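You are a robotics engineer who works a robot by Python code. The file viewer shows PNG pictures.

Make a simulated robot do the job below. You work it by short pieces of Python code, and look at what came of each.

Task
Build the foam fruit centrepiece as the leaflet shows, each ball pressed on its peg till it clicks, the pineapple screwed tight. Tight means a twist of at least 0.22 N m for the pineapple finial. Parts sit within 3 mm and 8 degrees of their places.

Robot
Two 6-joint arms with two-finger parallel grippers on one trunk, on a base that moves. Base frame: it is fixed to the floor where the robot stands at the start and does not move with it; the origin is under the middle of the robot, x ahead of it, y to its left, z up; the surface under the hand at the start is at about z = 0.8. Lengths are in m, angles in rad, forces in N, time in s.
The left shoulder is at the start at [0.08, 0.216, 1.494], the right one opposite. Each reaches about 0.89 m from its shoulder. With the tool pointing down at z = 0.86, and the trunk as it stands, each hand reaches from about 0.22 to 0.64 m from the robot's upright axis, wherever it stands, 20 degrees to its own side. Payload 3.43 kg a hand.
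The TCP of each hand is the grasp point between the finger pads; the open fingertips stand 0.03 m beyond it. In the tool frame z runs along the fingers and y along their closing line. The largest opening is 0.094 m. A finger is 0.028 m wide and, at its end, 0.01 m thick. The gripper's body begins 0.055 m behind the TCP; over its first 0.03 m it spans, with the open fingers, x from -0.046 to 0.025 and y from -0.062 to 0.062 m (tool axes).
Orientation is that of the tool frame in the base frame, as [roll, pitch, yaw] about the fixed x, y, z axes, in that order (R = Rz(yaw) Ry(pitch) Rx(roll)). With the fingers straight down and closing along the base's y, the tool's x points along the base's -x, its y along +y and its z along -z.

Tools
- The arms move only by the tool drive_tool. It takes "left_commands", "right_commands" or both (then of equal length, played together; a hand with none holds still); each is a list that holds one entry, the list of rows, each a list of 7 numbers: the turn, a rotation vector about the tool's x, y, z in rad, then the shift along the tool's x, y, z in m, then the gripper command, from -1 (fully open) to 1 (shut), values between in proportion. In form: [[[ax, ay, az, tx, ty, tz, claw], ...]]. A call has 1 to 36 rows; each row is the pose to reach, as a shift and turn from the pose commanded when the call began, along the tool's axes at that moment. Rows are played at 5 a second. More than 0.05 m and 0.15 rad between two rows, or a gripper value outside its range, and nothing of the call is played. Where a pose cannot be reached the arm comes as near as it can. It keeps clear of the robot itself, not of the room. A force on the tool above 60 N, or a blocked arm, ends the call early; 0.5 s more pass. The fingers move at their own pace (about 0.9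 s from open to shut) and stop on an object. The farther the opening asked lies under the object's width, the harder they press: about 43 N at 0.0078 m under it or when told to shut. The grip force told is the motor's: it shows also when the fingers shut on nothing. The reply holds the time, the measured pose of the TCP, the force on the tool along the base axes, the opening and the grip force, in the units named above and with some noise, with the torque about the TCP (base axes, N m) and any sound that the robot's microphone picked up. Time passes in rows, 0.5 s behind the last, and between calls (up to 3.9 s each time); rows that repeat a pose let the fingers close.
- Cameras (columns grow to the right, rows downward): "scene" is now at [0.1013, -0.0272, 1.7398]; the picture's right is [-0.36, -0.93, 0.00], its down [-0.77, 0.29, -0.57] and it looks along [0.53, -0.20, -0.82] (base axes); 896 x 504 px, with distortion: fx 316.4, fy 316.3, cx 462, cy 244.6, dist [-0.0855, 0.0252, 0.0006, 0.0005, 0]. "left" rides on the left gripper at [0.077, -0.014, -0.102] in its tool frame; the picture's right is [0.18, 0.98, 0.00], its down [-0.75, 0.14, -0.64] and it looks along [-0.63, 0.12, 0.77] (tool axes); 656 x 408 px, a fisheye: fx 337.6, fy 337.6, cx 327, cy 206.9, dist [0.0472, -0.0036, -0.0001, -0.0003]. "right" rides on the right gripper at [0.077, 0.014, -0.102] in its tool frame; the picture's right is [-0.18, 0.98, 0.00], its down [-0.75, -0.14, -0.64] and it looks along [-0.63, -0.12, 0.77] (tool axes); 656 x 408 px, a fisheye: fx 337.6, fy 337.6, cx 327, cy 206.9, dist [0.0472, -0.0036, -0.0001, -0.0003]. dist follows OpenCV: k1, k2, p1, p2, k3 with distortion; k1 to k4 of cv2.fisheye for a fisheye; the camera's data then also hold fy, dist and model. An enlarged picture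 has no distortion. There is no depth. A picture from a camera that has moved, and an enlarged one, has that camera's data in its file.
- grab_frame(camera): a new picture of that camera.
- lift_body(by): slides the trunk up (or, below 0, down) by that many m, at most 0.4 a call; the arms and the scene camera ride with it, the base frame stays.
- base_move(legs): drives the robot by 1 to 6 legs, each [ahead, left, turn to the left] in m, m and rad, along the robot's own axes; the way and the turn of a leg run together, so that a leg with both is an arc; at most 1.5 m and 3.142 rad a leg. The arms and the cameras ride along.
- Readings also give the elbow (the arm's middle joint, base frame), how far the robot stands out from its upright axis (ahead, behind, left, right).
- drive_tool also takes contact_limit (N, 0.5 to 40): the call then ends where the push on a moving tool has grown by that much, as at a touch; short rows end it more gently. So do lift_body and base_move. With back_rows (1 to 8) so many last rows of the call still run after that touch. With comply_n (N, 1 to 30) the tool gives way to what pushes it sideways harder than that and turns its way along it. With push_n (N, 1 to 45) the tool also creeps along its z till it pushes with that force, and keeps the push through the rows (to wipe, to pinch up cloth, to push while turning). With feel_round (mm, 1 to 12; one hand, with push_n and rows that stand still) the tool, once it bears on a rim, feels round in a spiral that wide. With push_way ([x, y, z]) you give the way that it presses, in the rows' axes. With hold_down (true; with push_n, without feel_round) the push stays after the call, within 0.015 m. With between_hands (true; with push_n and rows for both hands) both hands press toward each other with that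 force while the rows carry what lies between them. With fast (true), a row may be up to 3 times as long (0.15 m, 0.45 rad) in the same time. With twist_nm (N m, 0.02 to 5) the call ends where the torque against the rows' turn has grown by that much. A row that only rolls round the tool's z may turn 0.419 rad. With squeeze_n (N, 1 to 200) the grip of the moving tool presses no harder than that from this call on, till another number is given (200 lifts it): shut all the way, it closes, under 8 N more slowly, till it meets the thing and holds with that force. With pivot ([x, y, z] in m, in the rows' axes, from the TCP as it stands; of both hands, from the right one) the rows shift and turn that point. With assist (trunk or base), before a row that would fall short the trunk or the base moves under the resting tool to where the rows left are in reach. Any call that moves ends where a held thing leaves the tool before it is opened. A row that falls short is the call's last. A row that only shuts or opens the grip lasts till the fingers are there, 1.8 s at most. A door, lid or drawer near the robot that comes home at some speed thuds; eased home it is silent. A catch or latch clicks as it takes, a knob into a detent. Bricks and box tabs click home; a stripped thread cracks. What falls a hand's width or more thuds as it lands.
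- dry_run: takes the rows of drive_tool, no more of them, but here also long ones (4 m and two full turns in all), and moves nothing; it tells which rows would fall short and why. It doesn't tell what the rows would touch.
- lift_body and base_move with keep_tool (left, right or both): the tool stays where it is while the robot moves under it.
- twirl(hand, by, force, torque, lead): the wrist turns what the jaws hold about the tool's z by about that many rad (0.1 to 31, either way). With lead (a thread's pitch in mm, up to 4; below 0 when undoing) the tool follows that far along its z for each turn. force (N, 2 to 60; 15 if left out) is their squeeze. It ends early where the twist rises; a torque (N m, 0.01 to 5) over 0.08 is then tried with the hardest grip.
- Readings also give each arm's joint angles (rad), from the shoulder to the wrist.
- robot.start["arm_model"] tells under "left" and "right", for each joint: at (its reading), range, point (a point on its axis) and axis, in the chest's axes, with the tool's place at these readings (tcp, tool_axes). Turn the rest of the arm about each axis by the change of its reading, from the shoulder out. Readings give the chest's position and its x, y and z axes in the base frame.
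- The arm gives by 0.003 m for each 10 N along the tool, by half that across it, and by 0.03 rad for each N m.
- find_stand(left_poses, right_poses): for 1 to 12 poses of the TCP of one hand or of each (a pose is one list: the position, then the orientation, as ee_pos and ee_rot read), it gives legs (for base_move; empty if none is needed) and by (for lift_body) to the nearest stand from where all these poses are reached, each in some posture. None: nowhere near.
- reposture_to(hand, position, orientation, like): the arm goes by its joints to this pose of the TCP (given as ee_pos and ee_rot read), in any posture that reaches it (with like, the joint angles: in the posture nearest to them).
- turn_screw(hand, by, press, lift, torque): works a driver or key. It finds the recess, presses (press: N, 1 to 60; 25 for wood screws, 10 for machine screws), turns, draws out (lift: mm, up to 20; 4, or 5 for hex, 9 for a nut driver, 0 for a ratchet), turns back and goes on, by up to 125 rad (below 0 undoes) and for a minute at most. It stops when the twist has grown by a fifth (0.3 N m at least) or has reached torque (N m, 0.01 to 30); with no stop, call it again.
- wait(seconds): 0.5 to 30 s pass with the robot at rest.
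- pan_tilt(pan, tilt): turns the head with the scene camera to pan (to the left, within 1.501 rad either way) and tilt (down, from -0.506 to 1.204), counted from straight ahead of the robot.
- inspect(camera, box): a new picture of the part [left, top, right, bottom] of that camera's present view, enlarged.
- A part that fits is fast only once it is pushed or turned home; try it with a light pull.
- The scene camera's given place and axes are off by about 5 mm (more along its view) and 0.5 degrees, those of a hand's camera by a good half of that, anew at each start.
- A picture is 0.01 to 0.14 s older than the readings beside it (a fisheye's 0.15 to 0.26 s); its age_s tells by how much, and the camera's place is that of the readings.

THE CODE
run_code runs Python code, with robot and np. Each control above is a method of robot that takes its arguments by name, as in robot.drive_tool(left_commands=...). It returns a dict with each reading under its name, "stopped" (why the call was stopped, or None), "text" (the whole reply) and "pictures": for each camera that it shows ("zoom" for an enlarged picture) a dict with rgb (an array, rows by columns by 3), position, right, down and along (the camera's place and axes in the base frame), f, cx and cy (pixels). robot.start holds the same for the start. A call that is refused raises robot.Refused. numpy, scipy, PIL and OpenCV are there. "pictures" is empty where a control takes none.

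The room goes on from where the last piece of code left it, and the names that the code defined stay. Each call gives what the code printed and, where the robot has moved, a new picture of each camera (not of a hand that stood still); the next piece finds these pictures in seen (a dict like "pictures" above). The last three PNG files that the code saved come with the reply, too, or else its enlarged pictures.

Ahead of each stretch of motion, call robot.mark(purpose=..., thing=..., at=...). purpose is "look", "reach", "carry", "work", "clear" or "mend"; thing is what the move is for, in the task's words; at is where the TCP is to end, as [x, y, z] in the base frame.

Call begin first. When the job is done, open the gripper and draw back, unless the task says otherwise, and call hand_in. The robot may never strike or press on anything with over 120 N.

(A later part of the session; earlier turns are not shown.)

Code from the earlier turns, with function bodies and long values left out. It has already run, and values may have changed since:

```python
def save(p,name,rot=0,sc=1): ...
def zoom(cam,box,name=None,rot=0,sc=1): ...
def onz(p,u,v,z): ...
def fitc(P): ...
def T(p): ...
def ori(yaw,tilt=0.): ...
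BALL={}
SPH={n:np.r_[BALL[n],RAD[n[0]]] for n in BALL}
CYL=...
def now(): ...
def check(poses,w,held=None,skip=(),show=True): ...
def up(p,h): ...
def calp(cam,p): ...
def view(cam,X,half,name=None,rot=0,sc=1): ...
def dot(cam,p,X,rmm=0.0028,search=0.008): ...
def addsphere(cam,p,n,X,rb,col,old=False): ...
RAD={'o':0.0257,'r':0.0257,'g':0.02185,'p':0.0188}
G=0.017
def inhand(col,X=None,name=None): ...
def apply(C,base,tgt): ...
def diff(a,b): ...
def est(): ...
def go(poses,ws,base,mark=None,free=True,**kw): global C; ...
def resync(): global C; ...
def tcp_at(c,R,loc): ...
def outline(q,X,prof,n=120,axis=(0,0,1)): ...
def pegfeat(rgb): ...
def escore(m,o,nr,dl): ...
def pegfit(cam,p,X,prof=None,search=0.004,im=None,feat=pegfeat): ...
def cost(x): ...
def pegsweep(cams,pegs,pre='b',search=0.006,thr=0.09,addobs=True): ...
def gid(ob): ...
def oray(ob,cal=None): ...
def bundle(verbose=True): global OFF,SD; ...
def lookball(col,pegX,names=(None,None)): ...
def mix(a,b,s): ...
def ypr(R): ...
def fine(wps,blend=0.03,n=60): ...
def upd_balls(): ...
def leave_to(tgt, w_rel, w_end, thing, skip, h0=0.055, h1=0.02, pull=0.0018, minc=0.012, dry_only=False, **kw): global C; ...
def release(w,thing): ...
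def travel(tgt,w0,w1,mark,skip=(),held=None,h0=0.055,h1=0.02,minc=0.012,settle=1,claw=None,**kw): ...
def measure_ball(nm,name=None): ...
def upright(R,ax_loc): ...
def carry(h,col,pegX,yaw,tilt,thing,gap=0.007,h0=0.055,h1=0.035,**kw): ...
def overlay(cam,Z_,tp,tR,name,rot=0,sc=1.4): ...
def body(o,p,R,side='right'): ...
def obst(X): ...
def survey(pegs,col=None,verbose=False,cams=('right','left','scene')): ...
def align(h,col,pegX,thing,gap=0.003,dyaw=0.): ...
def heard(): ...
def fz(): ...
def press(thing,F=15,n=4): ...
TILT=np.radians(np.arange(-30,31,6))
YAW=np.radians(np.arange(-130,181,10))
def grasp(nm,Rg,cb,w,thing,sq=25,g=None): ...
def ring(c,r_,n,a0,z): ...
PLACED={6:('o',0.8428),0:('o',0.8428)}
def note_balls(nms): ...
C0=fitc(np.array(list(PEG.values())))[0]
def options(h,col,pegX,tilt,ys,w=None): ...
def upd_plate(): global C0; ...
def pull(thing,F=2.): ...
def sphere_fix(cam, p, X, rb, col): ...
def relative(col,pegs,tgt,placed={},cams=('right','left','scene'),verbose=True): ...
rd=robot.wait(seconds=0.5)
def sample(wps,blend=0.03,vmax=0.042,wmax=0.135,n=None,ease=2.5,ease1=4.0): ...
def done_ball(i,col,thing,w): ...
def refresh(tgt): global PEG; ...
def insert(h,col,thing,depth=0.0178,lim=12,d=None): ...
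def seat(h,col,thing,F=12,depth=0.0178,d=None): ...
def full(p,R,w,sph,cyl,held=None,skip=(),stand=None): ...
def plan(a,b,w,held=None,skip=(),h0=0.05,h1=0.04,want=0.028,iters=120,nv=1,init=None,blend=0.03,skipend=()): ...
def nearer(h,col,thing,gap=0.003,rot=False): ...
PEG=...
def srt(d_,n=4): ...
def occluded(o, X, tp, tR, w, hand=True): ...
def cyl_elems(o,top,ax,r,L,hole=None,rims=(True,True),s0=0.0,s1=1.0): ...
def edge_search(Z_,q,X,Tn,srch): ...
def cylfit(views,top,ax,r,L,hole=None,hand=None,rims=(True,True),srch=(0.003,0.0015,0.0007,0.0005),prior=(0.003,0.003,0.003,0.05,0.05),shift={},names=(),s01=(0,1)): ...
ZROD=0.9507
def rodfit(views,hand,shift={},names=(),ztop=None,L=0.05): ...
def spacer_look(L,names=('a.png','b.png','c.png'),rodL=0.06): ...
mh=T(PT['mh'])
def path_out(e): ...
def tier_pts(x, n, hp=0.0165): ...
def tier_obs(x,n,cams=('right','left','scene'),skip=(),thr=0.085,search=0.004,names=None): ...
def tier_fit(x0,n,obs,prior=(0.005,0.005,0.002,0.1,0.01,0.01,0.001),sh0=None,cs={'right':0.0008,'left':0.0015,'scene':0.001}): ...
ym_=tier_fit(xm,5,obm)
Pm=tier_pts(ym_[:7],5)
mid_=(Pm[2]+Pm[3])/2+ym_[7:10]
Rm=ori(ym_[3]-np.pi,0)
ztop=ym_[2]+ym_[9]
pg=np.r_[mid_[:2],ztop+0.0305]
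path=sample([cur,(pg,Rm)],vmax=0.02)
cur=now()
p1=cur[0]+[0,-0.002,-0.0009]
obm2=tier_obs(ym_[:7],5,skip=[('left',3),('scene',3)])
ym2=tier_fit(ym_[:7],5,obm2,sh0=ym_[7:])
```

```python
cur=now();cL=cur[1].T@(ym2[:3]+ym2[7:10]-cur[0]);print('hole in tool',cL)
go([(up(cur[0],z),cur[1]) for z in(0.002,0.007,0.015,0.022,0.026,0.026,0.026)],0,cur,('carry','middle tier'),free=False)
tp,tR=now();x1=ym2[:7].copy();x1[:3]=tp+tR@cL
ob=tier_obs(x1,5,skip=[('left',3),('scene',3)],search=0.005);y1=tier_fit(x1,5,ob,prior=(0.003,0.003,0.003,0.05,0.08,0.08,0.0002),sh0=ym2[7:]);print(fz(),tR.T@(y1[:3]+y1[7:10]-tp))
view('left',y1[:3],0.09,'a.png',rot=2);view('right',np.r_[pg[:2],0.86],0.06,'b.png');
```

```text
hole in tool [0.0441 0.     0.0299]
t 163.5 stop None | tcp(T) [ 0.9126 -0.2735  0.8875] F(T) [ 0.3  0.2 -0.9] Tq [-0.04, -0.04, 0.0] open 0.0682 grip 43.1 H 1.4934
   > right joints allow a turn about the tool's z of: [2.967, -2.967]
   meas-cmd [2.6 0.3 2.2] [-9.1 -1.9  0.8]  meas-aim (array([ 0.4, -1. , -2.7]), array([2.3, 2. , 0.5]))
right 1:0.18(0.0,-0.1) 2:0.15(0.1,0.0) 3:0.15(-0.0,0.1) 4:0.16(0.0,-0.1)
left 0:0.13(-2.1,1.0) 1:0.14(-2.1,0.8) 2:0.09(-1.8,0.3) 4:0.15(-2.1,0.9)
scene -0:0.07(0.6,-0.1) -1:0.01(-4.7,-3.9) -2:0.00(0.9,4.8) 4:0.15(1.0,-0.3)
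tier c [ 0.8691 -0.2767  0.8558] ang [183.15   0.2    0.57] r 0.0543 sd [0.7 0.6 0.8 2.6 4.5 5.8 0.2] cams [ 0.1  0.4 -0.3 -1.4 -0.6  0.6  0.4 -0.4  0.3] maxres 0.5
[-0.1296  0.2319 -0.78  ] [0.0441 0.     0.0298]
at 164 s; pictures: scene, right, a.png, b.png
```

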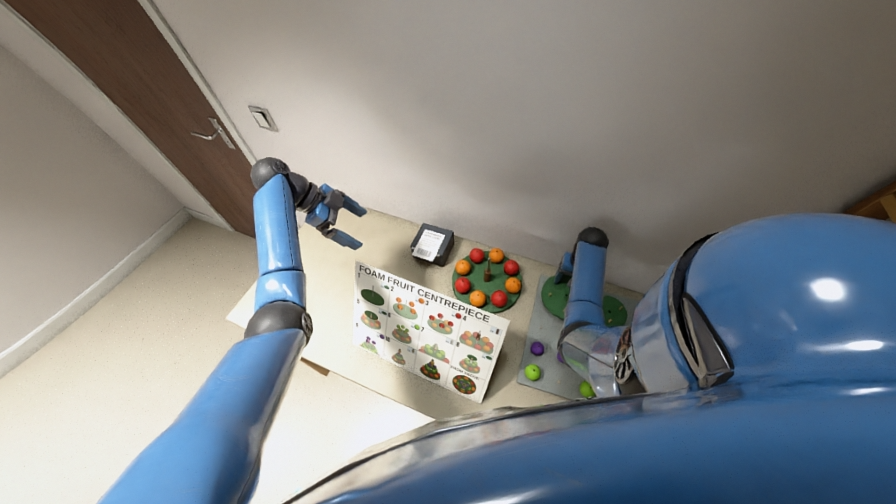

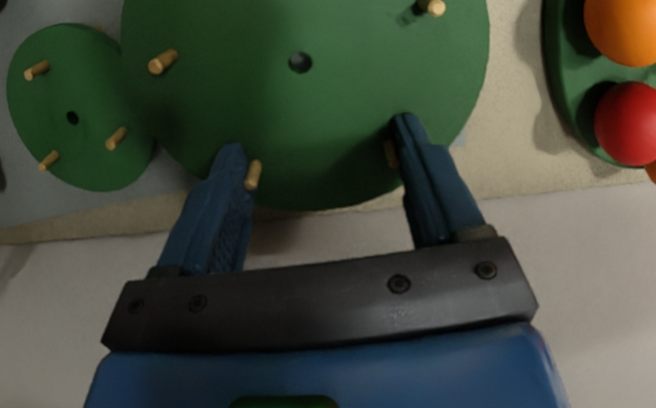

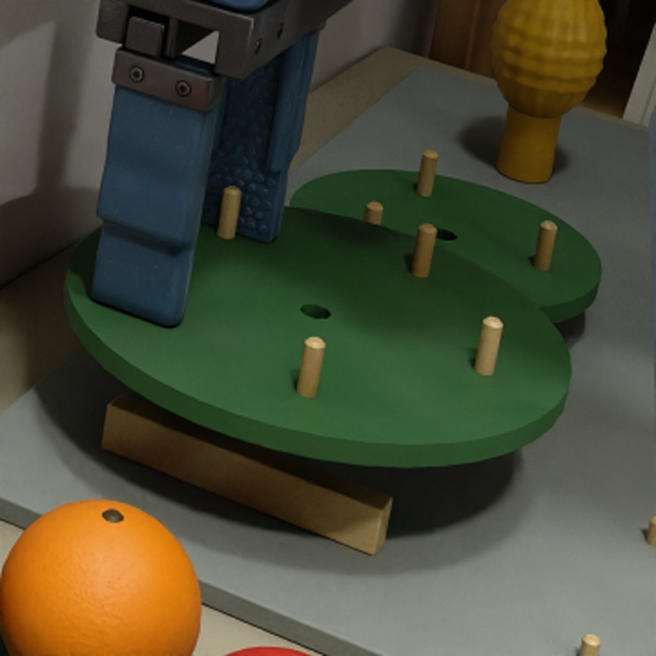

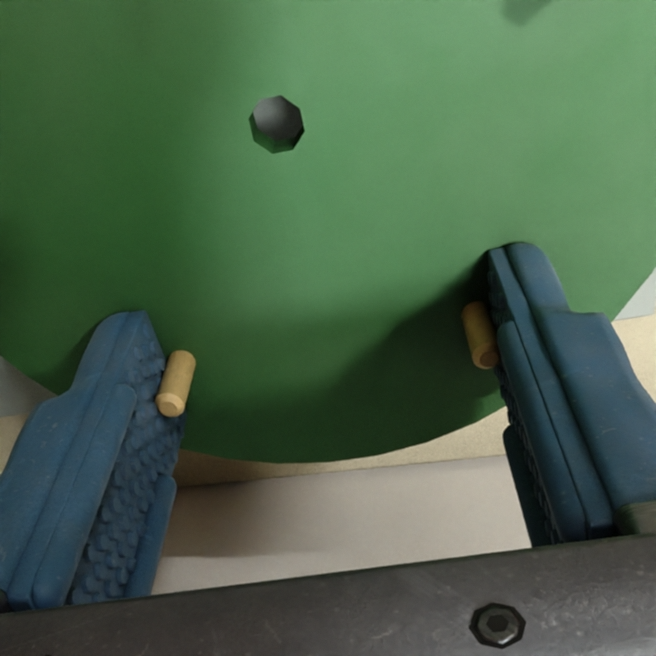

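```python
print(PEG,PLACED)
o_,_=relative(None,PEG,np.r_[C0,0.84],PLACED)
sh={c:o_['cam'][3*i:3*i+3] for i,c in enumerate(('right','left','scene'))}
vs=[('left',view('left',np.r_[C0,0.925],0.04,'a.png')),('scene',view('scene',np.r_[C0,0.925],0.04,'b.png'))]
tp,tR=now()
print(rodfit(vs,(tp,tR,0.07),sh,L=0.06),o_['move'](np.r_[C0,0.84]))
print([round(np.degrees(np.arctan2(*(o_['move'](PEG[i])-o_['move'](np.r_[C0,0.84]))[1::-1])),1) for i in range(8)])
```

```text
{0: array([ 0.942 , -0.0219,  0.8343]), 1: array([0.9178, 0.0409, 0.8343]), 2: array([0.8564, 0.0682, 0.8343]), 3: array([0.7936, 0.0441, 0.8343]), 4: array([ 0.7662, -0.0174,  0.8343]), 5: array([ 0.7904, -0.0802,  0.8343]), 6: array([ 0.8519, -0.1075,  0.8343]), 7: array([ 0.9147, -0.0834,  0.8343])} {6: ('o', 0.8428), 0: ('o', 0.8428), 2: ('o', 0.8428), 4: ('o', 0.8428), 7: ('r', 0.8428), 5: ('r', 0.8428), 3: ('r', 0.8428), 1: ('r', 0.8428)}
right:B6,B7 left:B6,B0,B2,B4,B7,B5,B3,B1 scene:B6,B0,B2,B4,B7,B5,B3,B1 | plate [-0.2 -0.4] 0.02 cams [ 0.3 -0.3 -0.2 -1.5  1.  -0.3  0.1 -0.1  0.5] maxres 1.0
{'top': array([ 0.854 , -0.0202,  0.9397]), 'ax': array([-0.0001, -0.0003,  1.    ]), 'bot': array([ 0.854 , -0.0202,  0.8797]), 'inl': [(60, 60), (60, 60)], 'sd': array([0.1084, 0.0949, 0.1   , 1.8772, 1.8314])} [ 0.8539 -0.0201  0.84  ]
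[np.float64(-1.4), np.float64(43.6), np.float64(88.6), np.float64(133.6), np.float64(178.6), np.float64(-136.4), np.float64(-91.4), np.float64(-46.4)]
at 164 s; pictures: a.png, b.png
```

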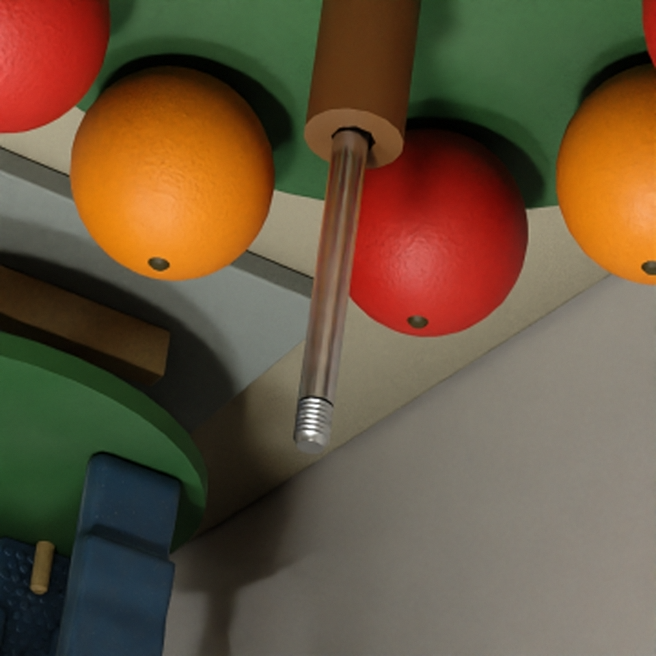

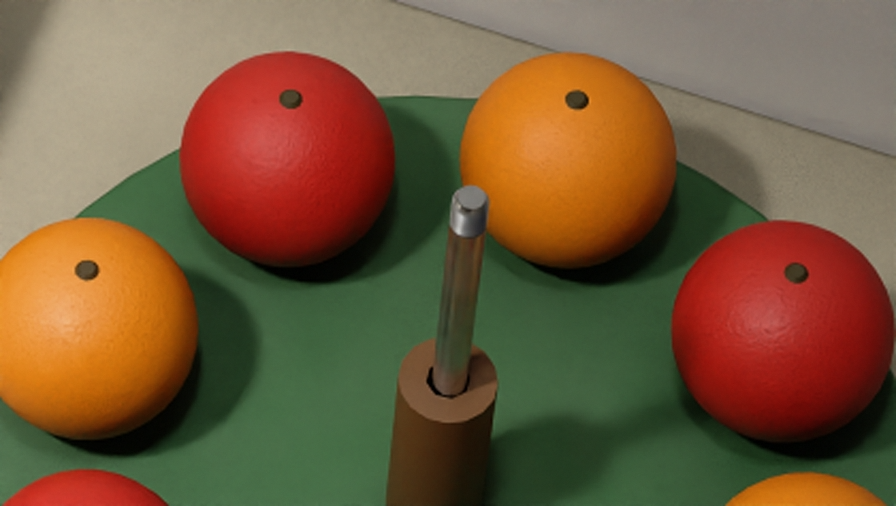

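```python
for i in PEG: PEG[i]=o_['move'](PEG[i])
upd_plate()
zoom('scene',[345,255,515,410],'a.png',sc=1.6);zoom('scene',[410,335,500,405],'b.png',sc=1.3);zoom('scene',[350,300,440,375],'c.png',sc=1.3);
```

```text
plate [ 0.8539 -0.0201] -1.4461326792312648
at 164 s; pictures: a.png, b.png, c.png
```

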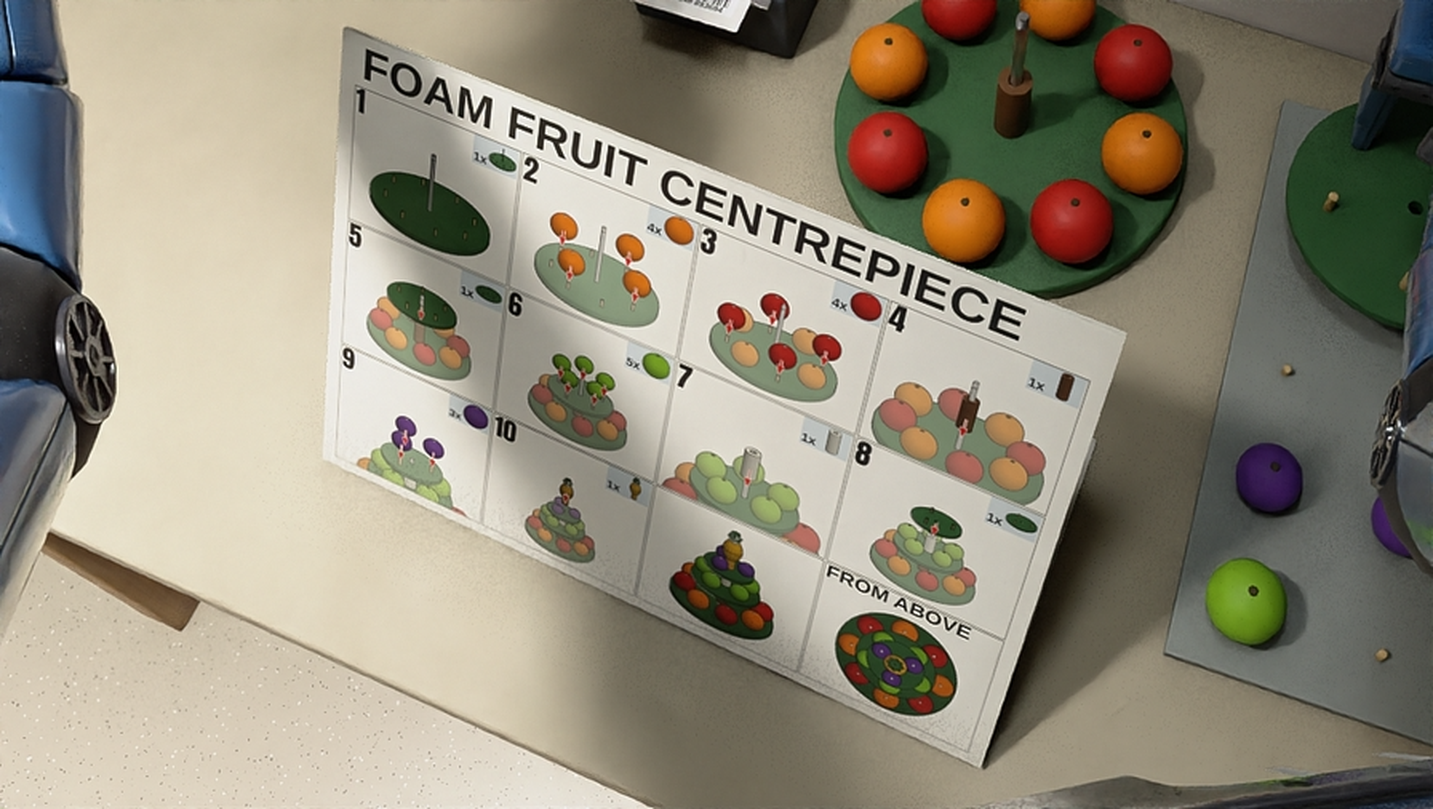

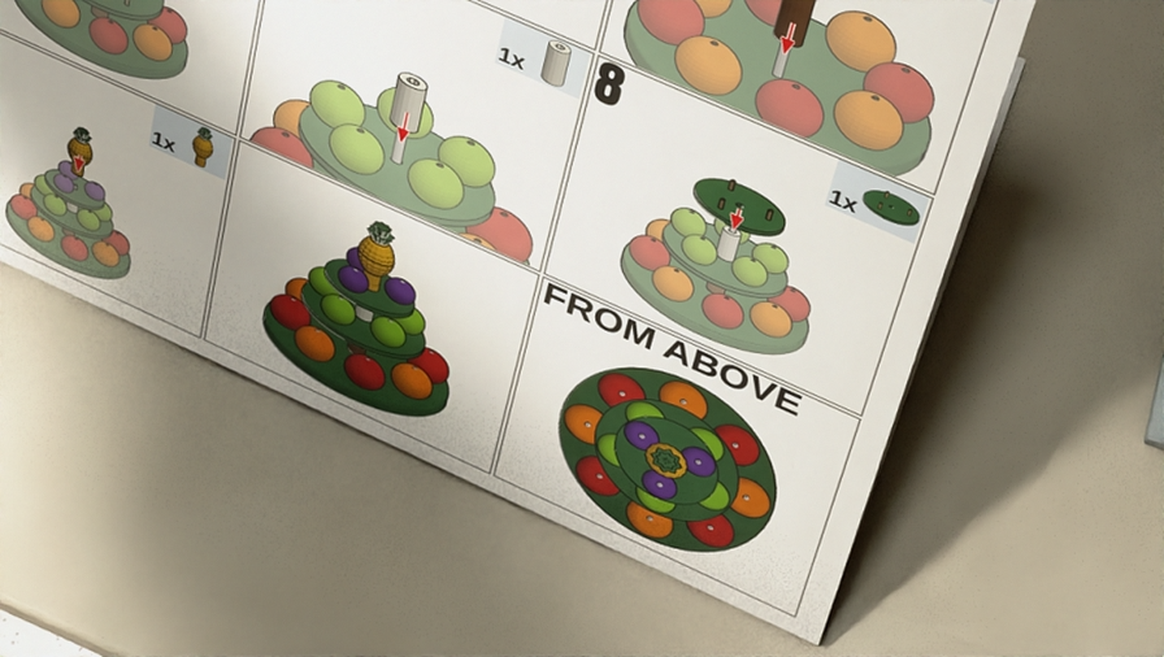

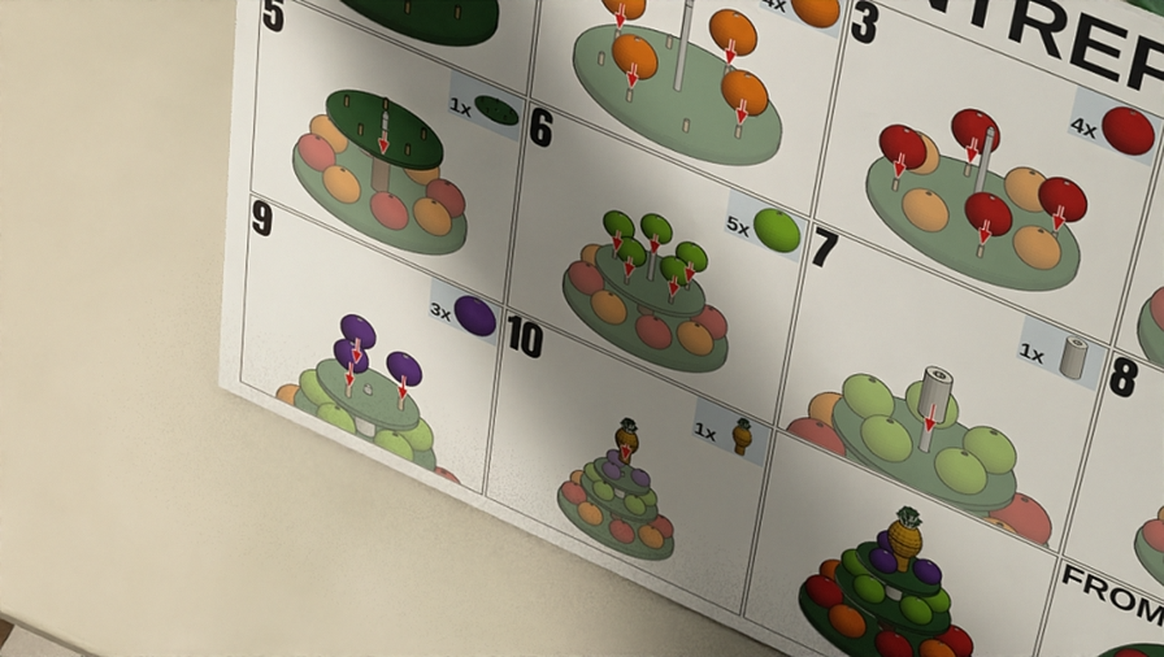

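```python
tp,tR=now();cL=tR.T@(y1[:3]+y1[7:10]-tp);aL=y1[3]-np.pi-ypr(tR)[0];print(cL,np.degrees(aL))
PA=np.arctan2(*(PEG[0][:2]-C0)[::-1])
Rp=ori(PA-aL,0);TH=0.008
tg=(np.r_[C0,ZROD+TH+0.007]-Rp@cL,Rp)
heldT=[np.r_[cL+[0.075*np.cos(a),0.075*np.sin(a),0.004],0.005] for a in np.arange(0,6.28,0.2)]
for n_ in('mid','midp'): CYL.pop(n_,None)
def wp_t(e): return [e,(e[0]+[0,0.01,0.045],e[1]),(np.array([0.905,-0.15,1.017]),mix(e,tg,0.6)[1]),(up(tg[0],0.018),Rp),tg]
W_=wp_t(est());check(fine(W_),0.068,held=heldT);print(len(sample(W_,blend=0.04)),srt(full(*tg,0.068,SPH,CYL,heldT)))
```

```text
[0.0441 0.     0.0298] -0.0800335547980822
clear (0.028, 'b:top') []
11 [(0.041, 'leaf'), (0.054, 'f:rod'), (0.061, 'wall'), (0.071, 'b:wall')]
at 164 s; pictures: none, as the robot has not moved
```

```python
e=est();P_=sample(wp_t(e),blend=0.04,vmax=0.036)
go(P_+[P_[-1]]*2,0,e,('carry','middle tier'))
def tier_rel(n,cL,aL,rp,placed=None,skip=()):
    o_,_=relative(None,PEG,np.r_[C0,0.84],PLACED if placed is None else placed)
    tp,tR=now();x1=np.r_[tp+tR@cL-o_['cam'][:3],ypr(tR)[0]+np.pi+aL,0,0,rp]
    ob=tier_obs(x1,n,skip=skip,search=0.005);y=tier_fit(x1,n,ob,prior=(0.003,0.003,0.003,0.05,0.03,0.03,0.0002),sh0=o_['cam'],cs={'right':0.0005,'left':0.0006,'scene':0.0005})
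    rod=o_['move'](np.r_[C0,ZROD]);print('hole - rod',((y[:3]-rod)*1000).round(1),'in tool',tR.T@(y[:3]+y[7:10]-tp));return y,rod,o_
y2,rod,o_=tier_rel(5,cL,aL,0.0543,skip=[('left',3),('scene',3)])
view('left',y2[:3]-[0,0,0.03],0.1,'a.png',rot=2);view('right',y2[:3],0.012,'b.png');view('scene',y2[:3],0.04,'c.png');
```

```text
t 166.6 stop None | tcp(T) [ 0.8983 -0.0192  0.9958] F(T) [ 0.5  0.3 -0.4] Tq [0.05, -0.05, -0.01] open 0.0682 grip 43.1 H 1.4934
   > right joints allow a turn about the tool's z of: [2.443, -3.491]
   meas-cmd [1.8 1.4 0.7] [-6.2 -1.4  4.1]  meas-aim (array([-0.1,  0.6,  0.4]), array([ 2.1, -2.7,  2.4]))
right: left:B6,B0,B2,B4,B7,B5,B3,B1 scene:B6,B2,B4,B5,B3 | plate [-0.4  0.4] 0.0 cams [-0.  -0.   0.  -1.1  1.  -0.2  0.4 -0.4  0.4] maxres 0.8
right 1:0.19(0.2,0.1) 2:0.15(0.2,-0.1) 3:0.14(-0.1,0.2) 4:0.14(-0.0,0.2)
left 0:0.11(-1.2,-0.8) 1:0.11(-1.0,-1.6) 2:0.09(-0.9,-1.9) 4:0.13(-1.2,-1.6)
scene 0:0.11(0.2,-0.3) 1:0.11(-0.2,-0.1) -2:0.01(-3.5,7.5) 4:0.12(0.1,-0.2)
tier c [ 0.8534 -0.0193  0.9658] ang [178.75   0.21   0.45] r 0.0542 sd [0.4 0.4 0.5 2.4 4.1 5.6 0.1] cams [ 0.4 -0.1  0.2 -1.6  0.9 -0.4  0.3 -0.1  0.3] maxres 1.0
hole - rod [-0.1  0.4 15.1] in tool [0.0441 0.0001 0.0297]
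at 167 s; pictures: scene, right, a.png, b.png, c.png
```

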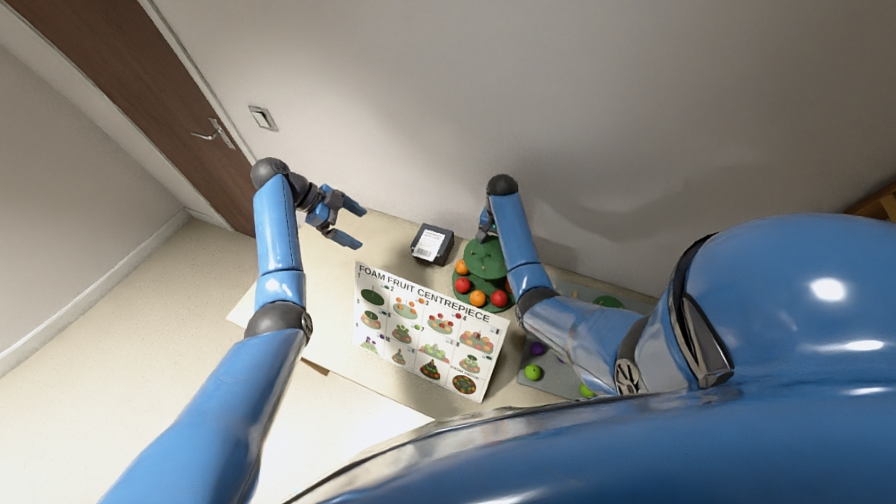

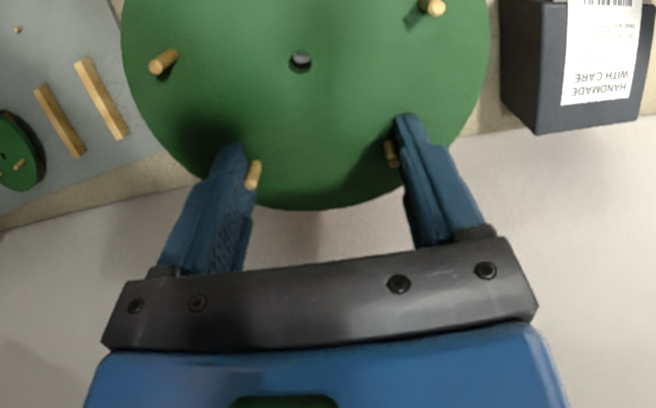

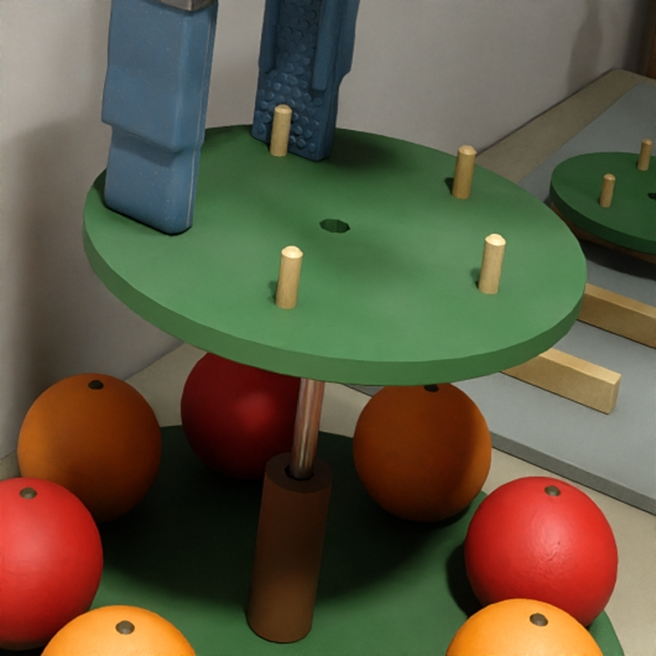

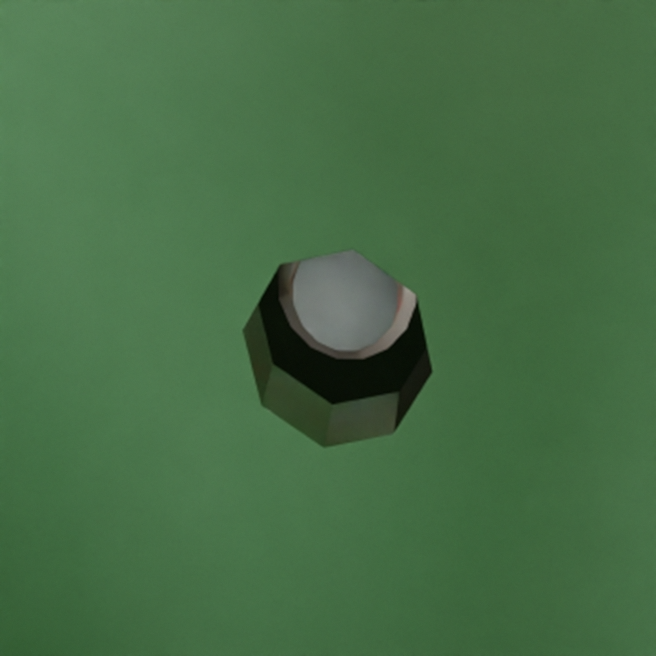

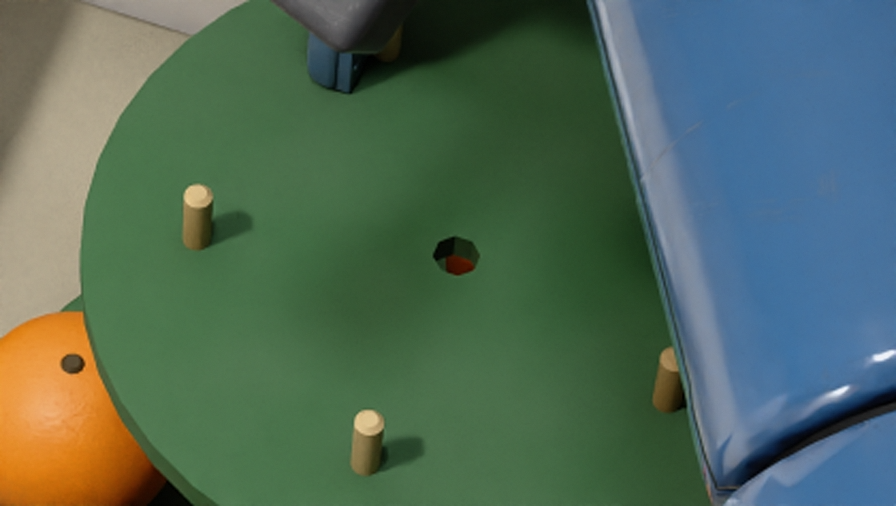

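```python
Z_=view('right',y2[:3],0.012);q=calp('right',Z_)
def octfit(Z_,q,X,ri=0.0046,th=0.008):
    pass
topv=np.array([(353,249),(416,294),(432,372),(395,432),(325,447),(262,403),(243,330),(279,264)],float)
ztop=y2[2]+y2[9]
Pv=np.array([onz(q,u,v,ztop) for u,v in topv]);hc=Pv.mean(0);print('hole',hc,'circumr',np.linalg.norm(Pv-hc,axis=1).round(4),'fit centre',y2[:3]+y2[7:10])
for th in(0.006,0.007,0.008,0.009):
    print(th,[((onz(q,*b_,ztop-th)-Pv[i])[:2]*1000).round(2) for i,b_ in((3,(398,392)),(4,(332,404)),(5,(271,366)))])
rim=np.array([(292,290),(299,318),(315,340),(340,351),(366,348),(390,331),(401,305)],float)
for z in(0.949,0.9507,0.952):
    Pr=np.array([onz(q,u,v,z) for u,v in rim]);c_,r_=fitc(Pr)[:2];print(z,c_,r_,'rod-hole',((c_-hc[:2])*1000).round(2))
save(Z_,'a.png',0,2)
```

```text
hole [ 0.8538 -0.0194  0.966 ] circumr [0.005  0.0049 0.005  0.005  0.005  0.0049 0.005  0.005 ] fit centre [ 0.8538 -0.0195  0.966 ]
0.006 [array([-0.24, -0.02]), array([-0.35,  0.11]), array([-0.1 ,  0.03])]
0.007 [array([ 0.05, -0.13]), array([-0.07, -0.02]), array([ 0.16, -0.12])]
0.008 [array([ 0.33, -0.24]), array([ 0.21, -0.16]), array([ 0.43, -0.28])]
0.009 [array([ 0.61, -0.35]), array([ 0.5, -0.3]), array([ 0.69, -0.44])]
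0.949 [ 0.8554 -0.0203] 0.003147103791404775 rod-hole [ 1.62 -0.93]
0.9507 [ 0.855  -0.0201] 0.003111663636522505 rod-hole [ 1.2  -0.72]
0.952 [ 0.8547 -0.02  ] 0.003084562341959769 rod-hole [ 0.88 -0.56]
at 167 s; pictures: a.png
```

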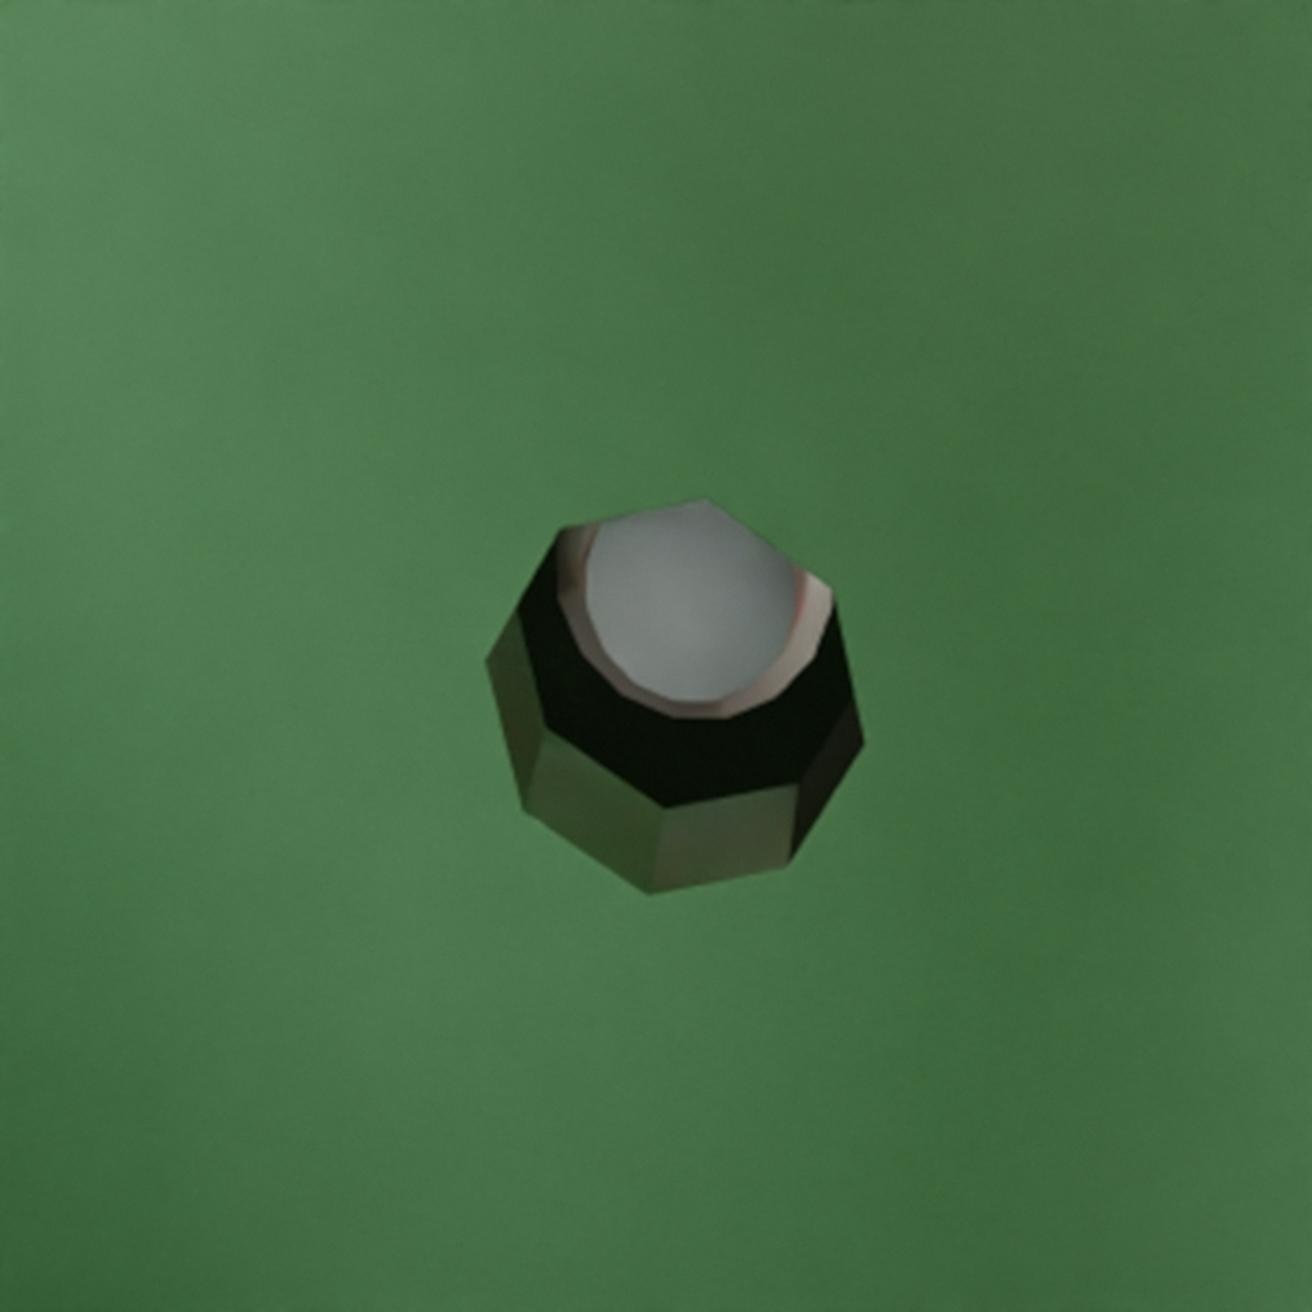

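```python
TH=0.007;cur=now();d=np.array([0.0007,-0.00055,0])
go([(cur[0]+d+[0,0,-z],cur[1]) for z in(0.002,0.006,0.010,0.014,0.019,0.024,0.029,0.034)],0,cur,('carry','middle tier'),free=False,contact_limit=5)
tp,tR=now();print('hole',tp+tR@cL,'F',T(rd['right_force']))
view('right',tp+tR@cL,0.02,'a.png');view('left',tp+tR@cL-[0,0,0.02],0.09,'b.png',rot=2);
```

```text
t 169.1 stop None | tcp(T) [ 0.8973 -0.0216  0.9623] F(T) [ 1.9  0.  -1.3] Tq [-0.05, -0.1, 0.01] open 0.0682 grip 42.5 H 1.4934
   > right joints allow a turn about the tool's z of: [2.443, -3.491]
   meas-cmd [1.5 0.5 1.1] [-7.2 -3.1  3.5]  meas-aim (array([-0.4, -0.7,  0.4]), array([-1. , -1.7, -0.5]))
hole [ 0.8542 -0.0208  0.9322] F [ 1.9235  0.0143 -1.3   ]
at 169 s; pictures: scene, right, a.png, b.png
```

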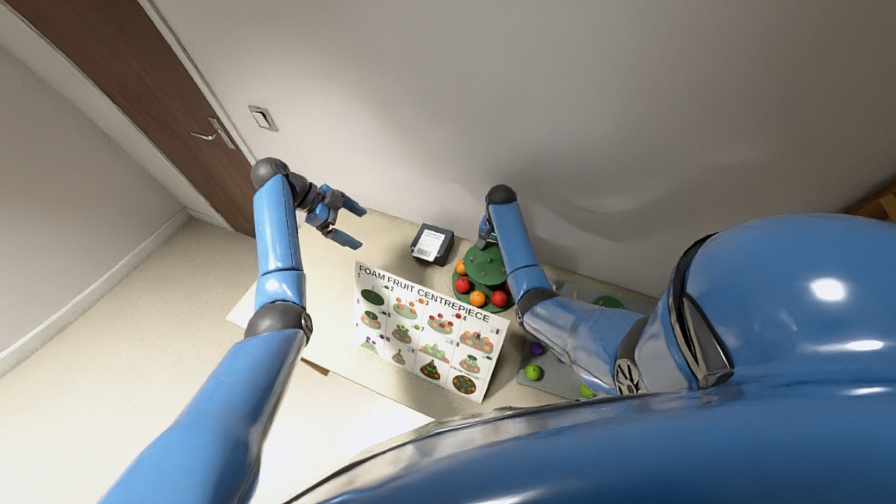

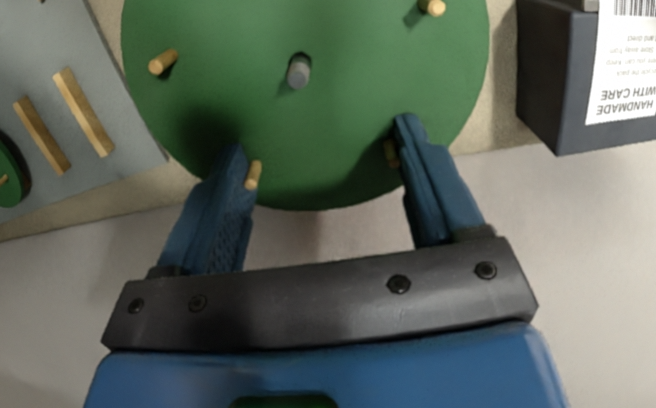

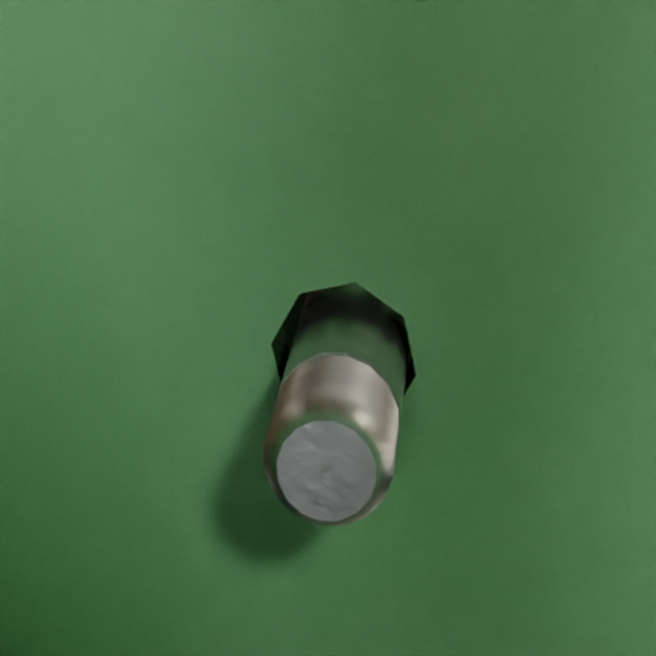

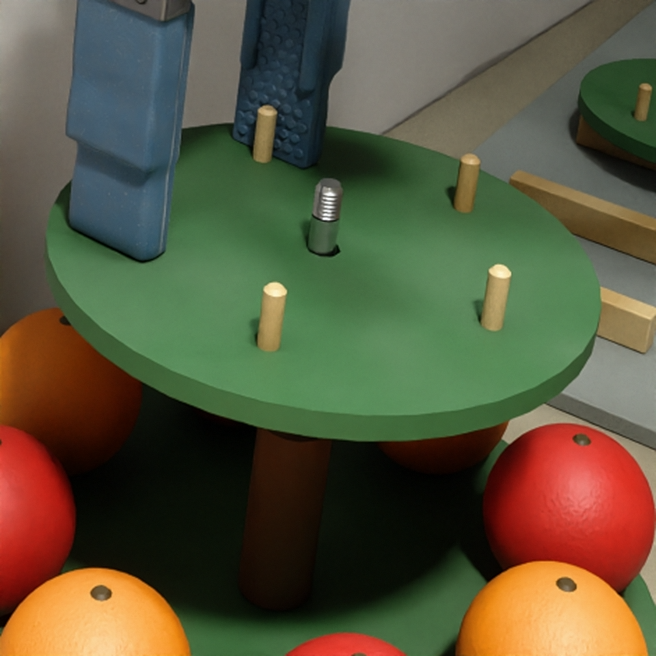

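```python
cur=now();d=np.array([0.0007,0.0002,0]);tot=(cur[0]+cur[1]@cL)[2]-0.882+0.001
zs=np.r_[np.arange(0.004,tot-0.006,0.005),tot-0.004,tot-0.0015,tot]
go([(cur[0]+d+[0,0,-z],cur[1]) for z in zs],0,cur,('carry','middle tier'),free=False,contact_limit=6)
tp,tR=now();print('hole',tp+tR@cL,'F',T(rd['right_force']),np.degrees(ypr(tR)))
view('right',tp+tR@cL,0.05,'a.png');view('left',tp+tR@cL-[0,0,0.01],0.09,'b.png',rot=2);
```

```text
t 172.3 stop stopped in row 12 (right hand): the force on the tool changed by as much as was asked; the commanded pose now lies on the row's line, as far along as the tool got | tcp(T) [ 0.8983 -0.0213  0.9147] F(T) [ 0.1 -0.2  0.5] Tq [-0.02, -0.01, 0.04] open 0.0682 grip 43.0 H 1.4934
   > right joints allow a turn about the tool's z of: [2.443, -3.491]
   > stopped in row 12 (right hand): the force on the tool changed by as much as was asked; the commanded pose now lies on the row's line, as far along as the tool got
hole [ 0.8548 -0.0189  0.884 ] F [ 0.1313 -0.181   0.5   ] [-1.1093  0.0083]
at 172 s; pictures: scene, right, a.png, b.png
```

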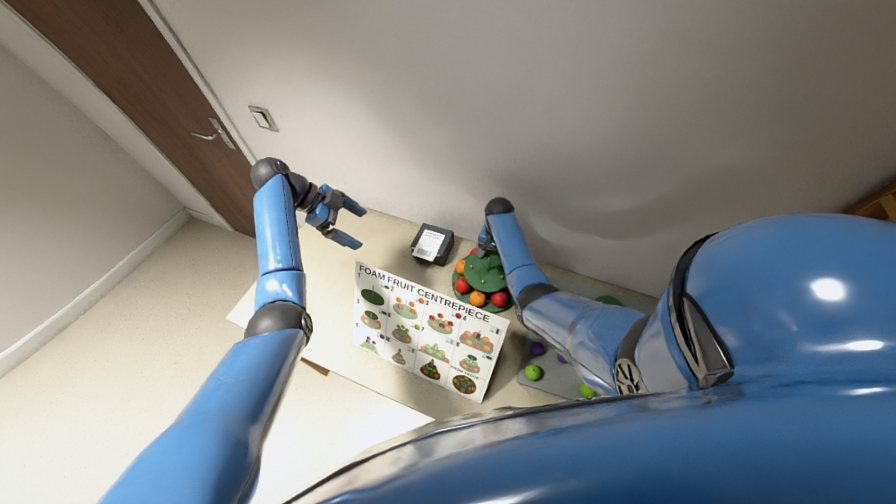

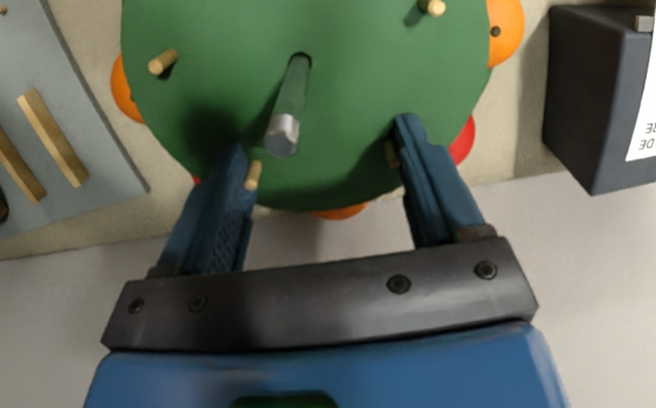

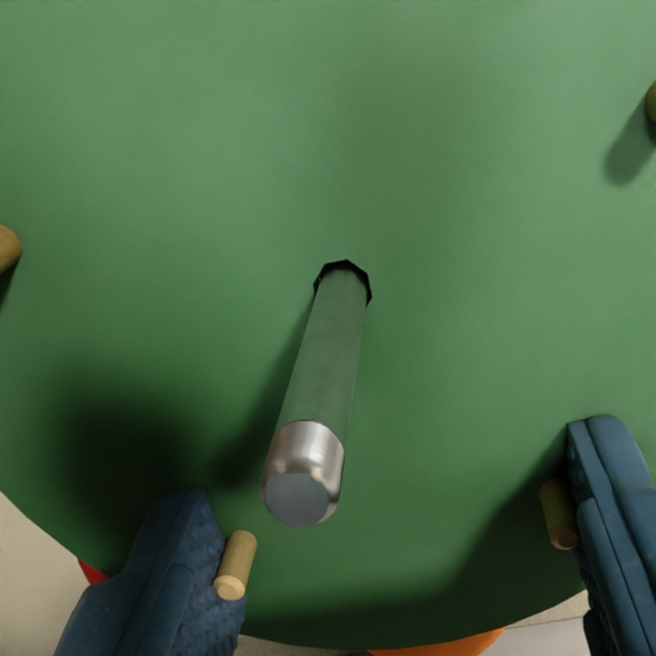

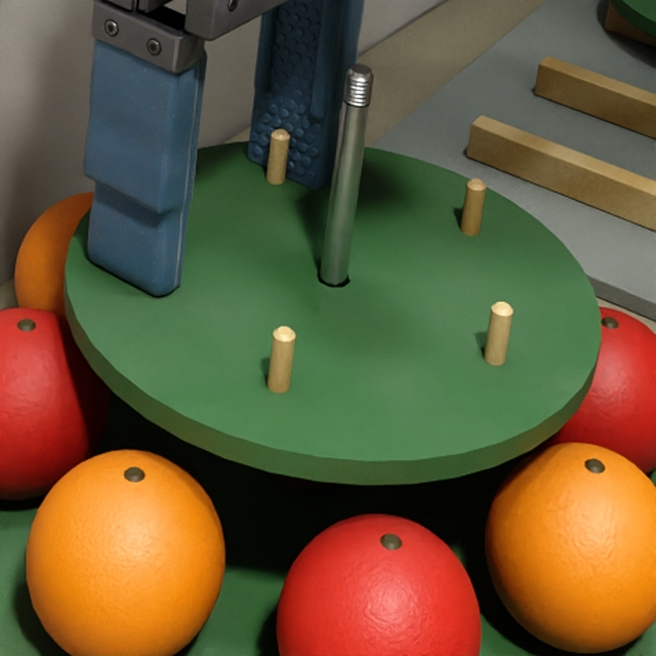

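```python
print(rd.get('heard')); print(np.degrees(YAW),np.degrees(TILT),G,RAD)
y3,rod,o_=tier_rel(5,cL,aL,0.0543,skip=[('left',3),('scene',3)])
print({k:v for k,v in SPH.items()})
print(BALL)
```

```text
None
[-130. -120. -110. -100.  -90.  -80.  -70.  -60.  -50.  -40.  -30.  -20.  -10.    0.   10.   20.   30.   40.   50.   60.   70.   80.   90.  100.  110.  120.
  130.  140.  150.  160.  170.  180.] [-30. -24. -18. -12.  -6.   0.   6.  12.  18.  24.  30.] 0.017 {'o': 0.0257, 'r': 0.0257, 'g': 0.0219, 'p': 0.0189}
right:B2 left:B0,B2,B4,B5,B3,B1 scene:B2,B4,B5,B3 | plate [0.3 1. ] 0.07 cams [ 0.6  0.4  0.3 -1.7  1.   0.1 -0.1 -0.8  0.1] maxres 1.1
right 1:0.19(0.7,0.8) 2:0.14(0.7,0.5) 3:0.12(0.3,0.7) 4:0.13(0.5,0.9)
left 0:0.12(-1.1,0.3) 1:0.12(-0.8,-0.5) 2:0.09(-0.8,-0.1) 4:0.13(-1.2,0.1)
scene 0:0.10(1.0,-0.6) 1:0.14(0.9,-0.5) -2:0.01(0.4,0.7) 4:0.11(1.0,-0.5)
tier c [ 0.8543 -0.0193  0.8842] ang [178.94   0.42   0.38] r 0.0542 sd [0.4 0.4 0.5 2.5 4.5 5.9 0.1] cams [ 0.5  0.4  0.1 -1.8  0.9  0.3  0.1 -0.7  0.2] maxres 0.7
hole - rod [  0.1  -0.2 -66.5] in tool [0.0442 0.     0.0295]
{'g4': array([ 0.7706, -0.4647,  0.8282,  0.0219]), 'p3': array([ 0.7751, -0.5418,  0.8252,  0.0189]), 'p1': array([ 0.6863, -0.2342,  0.8252,  0.0189]), 'p2': array([ 0.6906, -0.312 ,  0.8252,  0.0189]), 'g3': array([ 0.7038, -0.5443,  0.8282,  0.0219]), 'g5': array([ 0.7066, -0.6211,  0.8282,  0.0219]), 'g1': array([ 0.6142, -0.2377,  0.8282,  0.0219]), 'g2': array([ 0.6226, -0.3945,  0.8282,  0.0219]), 'B6': array([ 0.8517, -0.108 ,  0.843 ,  0.0257]), 'B0': array([ 0.9418, -0.0223,  0.843 ,  0.0257]), 'B2': array([0.8561, 0.0678, 0.843 , 0.0257]), 'B4': array([ 0.766 , -0.0179,  0.843 ,  0.0257]), 'B7': array([ 0.9144, -0.0838,  0.843 ,  0.0257]), 'B5': array([ 0.7902, -0.0807,  0.843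 ,  0.0257]), 'B3': array([0.7933, 0.0436, 0.843 , 0.0257]), 'B1': array([0.9176, 0.0405, 0.843 , 0.0257])}
{'o1': array([ 0.7579, -0.2302,  0.832 ]), 'o2': array([ 0.7622, -0.308 ,  0.832 ]), 'o3': array([ 0.7666, -0.3862,  0.832 ]), 'g4': array([ 0.7706, -0.4647,  0.8282]), 'p3': array([ 0.7751, -0.5418,  0.8252]), 'r4': array([ 0.7787, -0.6196,  0.832 ]), 'p1': array([ 0.6863, -0.2342,  0.8252]), 'p2': array([ 0.6906, -0.312 ,  0.8252]), 'r1': array([ 0.6987, -0.468 ,  0.832 ]), 'g3': array([ 0.7038, -0.5443,  0.8282]), 'g5': array([ 0.7066, -0.6211,  0.8282]), 'g1': array([ 0.6142, -0.2377,  0.8282]), 'g2': array([ 0.6226, -0.3945,  0.8282]), 'r2': array([ 0.6268, -0.4724,  0.832 ]), 'o4': array([ 0.6305, -0.5491,  0.832 ]), 'r3': array([ 0.6372, -0.6254,  0.832 ])}
at 172 s; pictures: 2726_zoom.png, 2728_zoom.png, 2730_zoom.png
```

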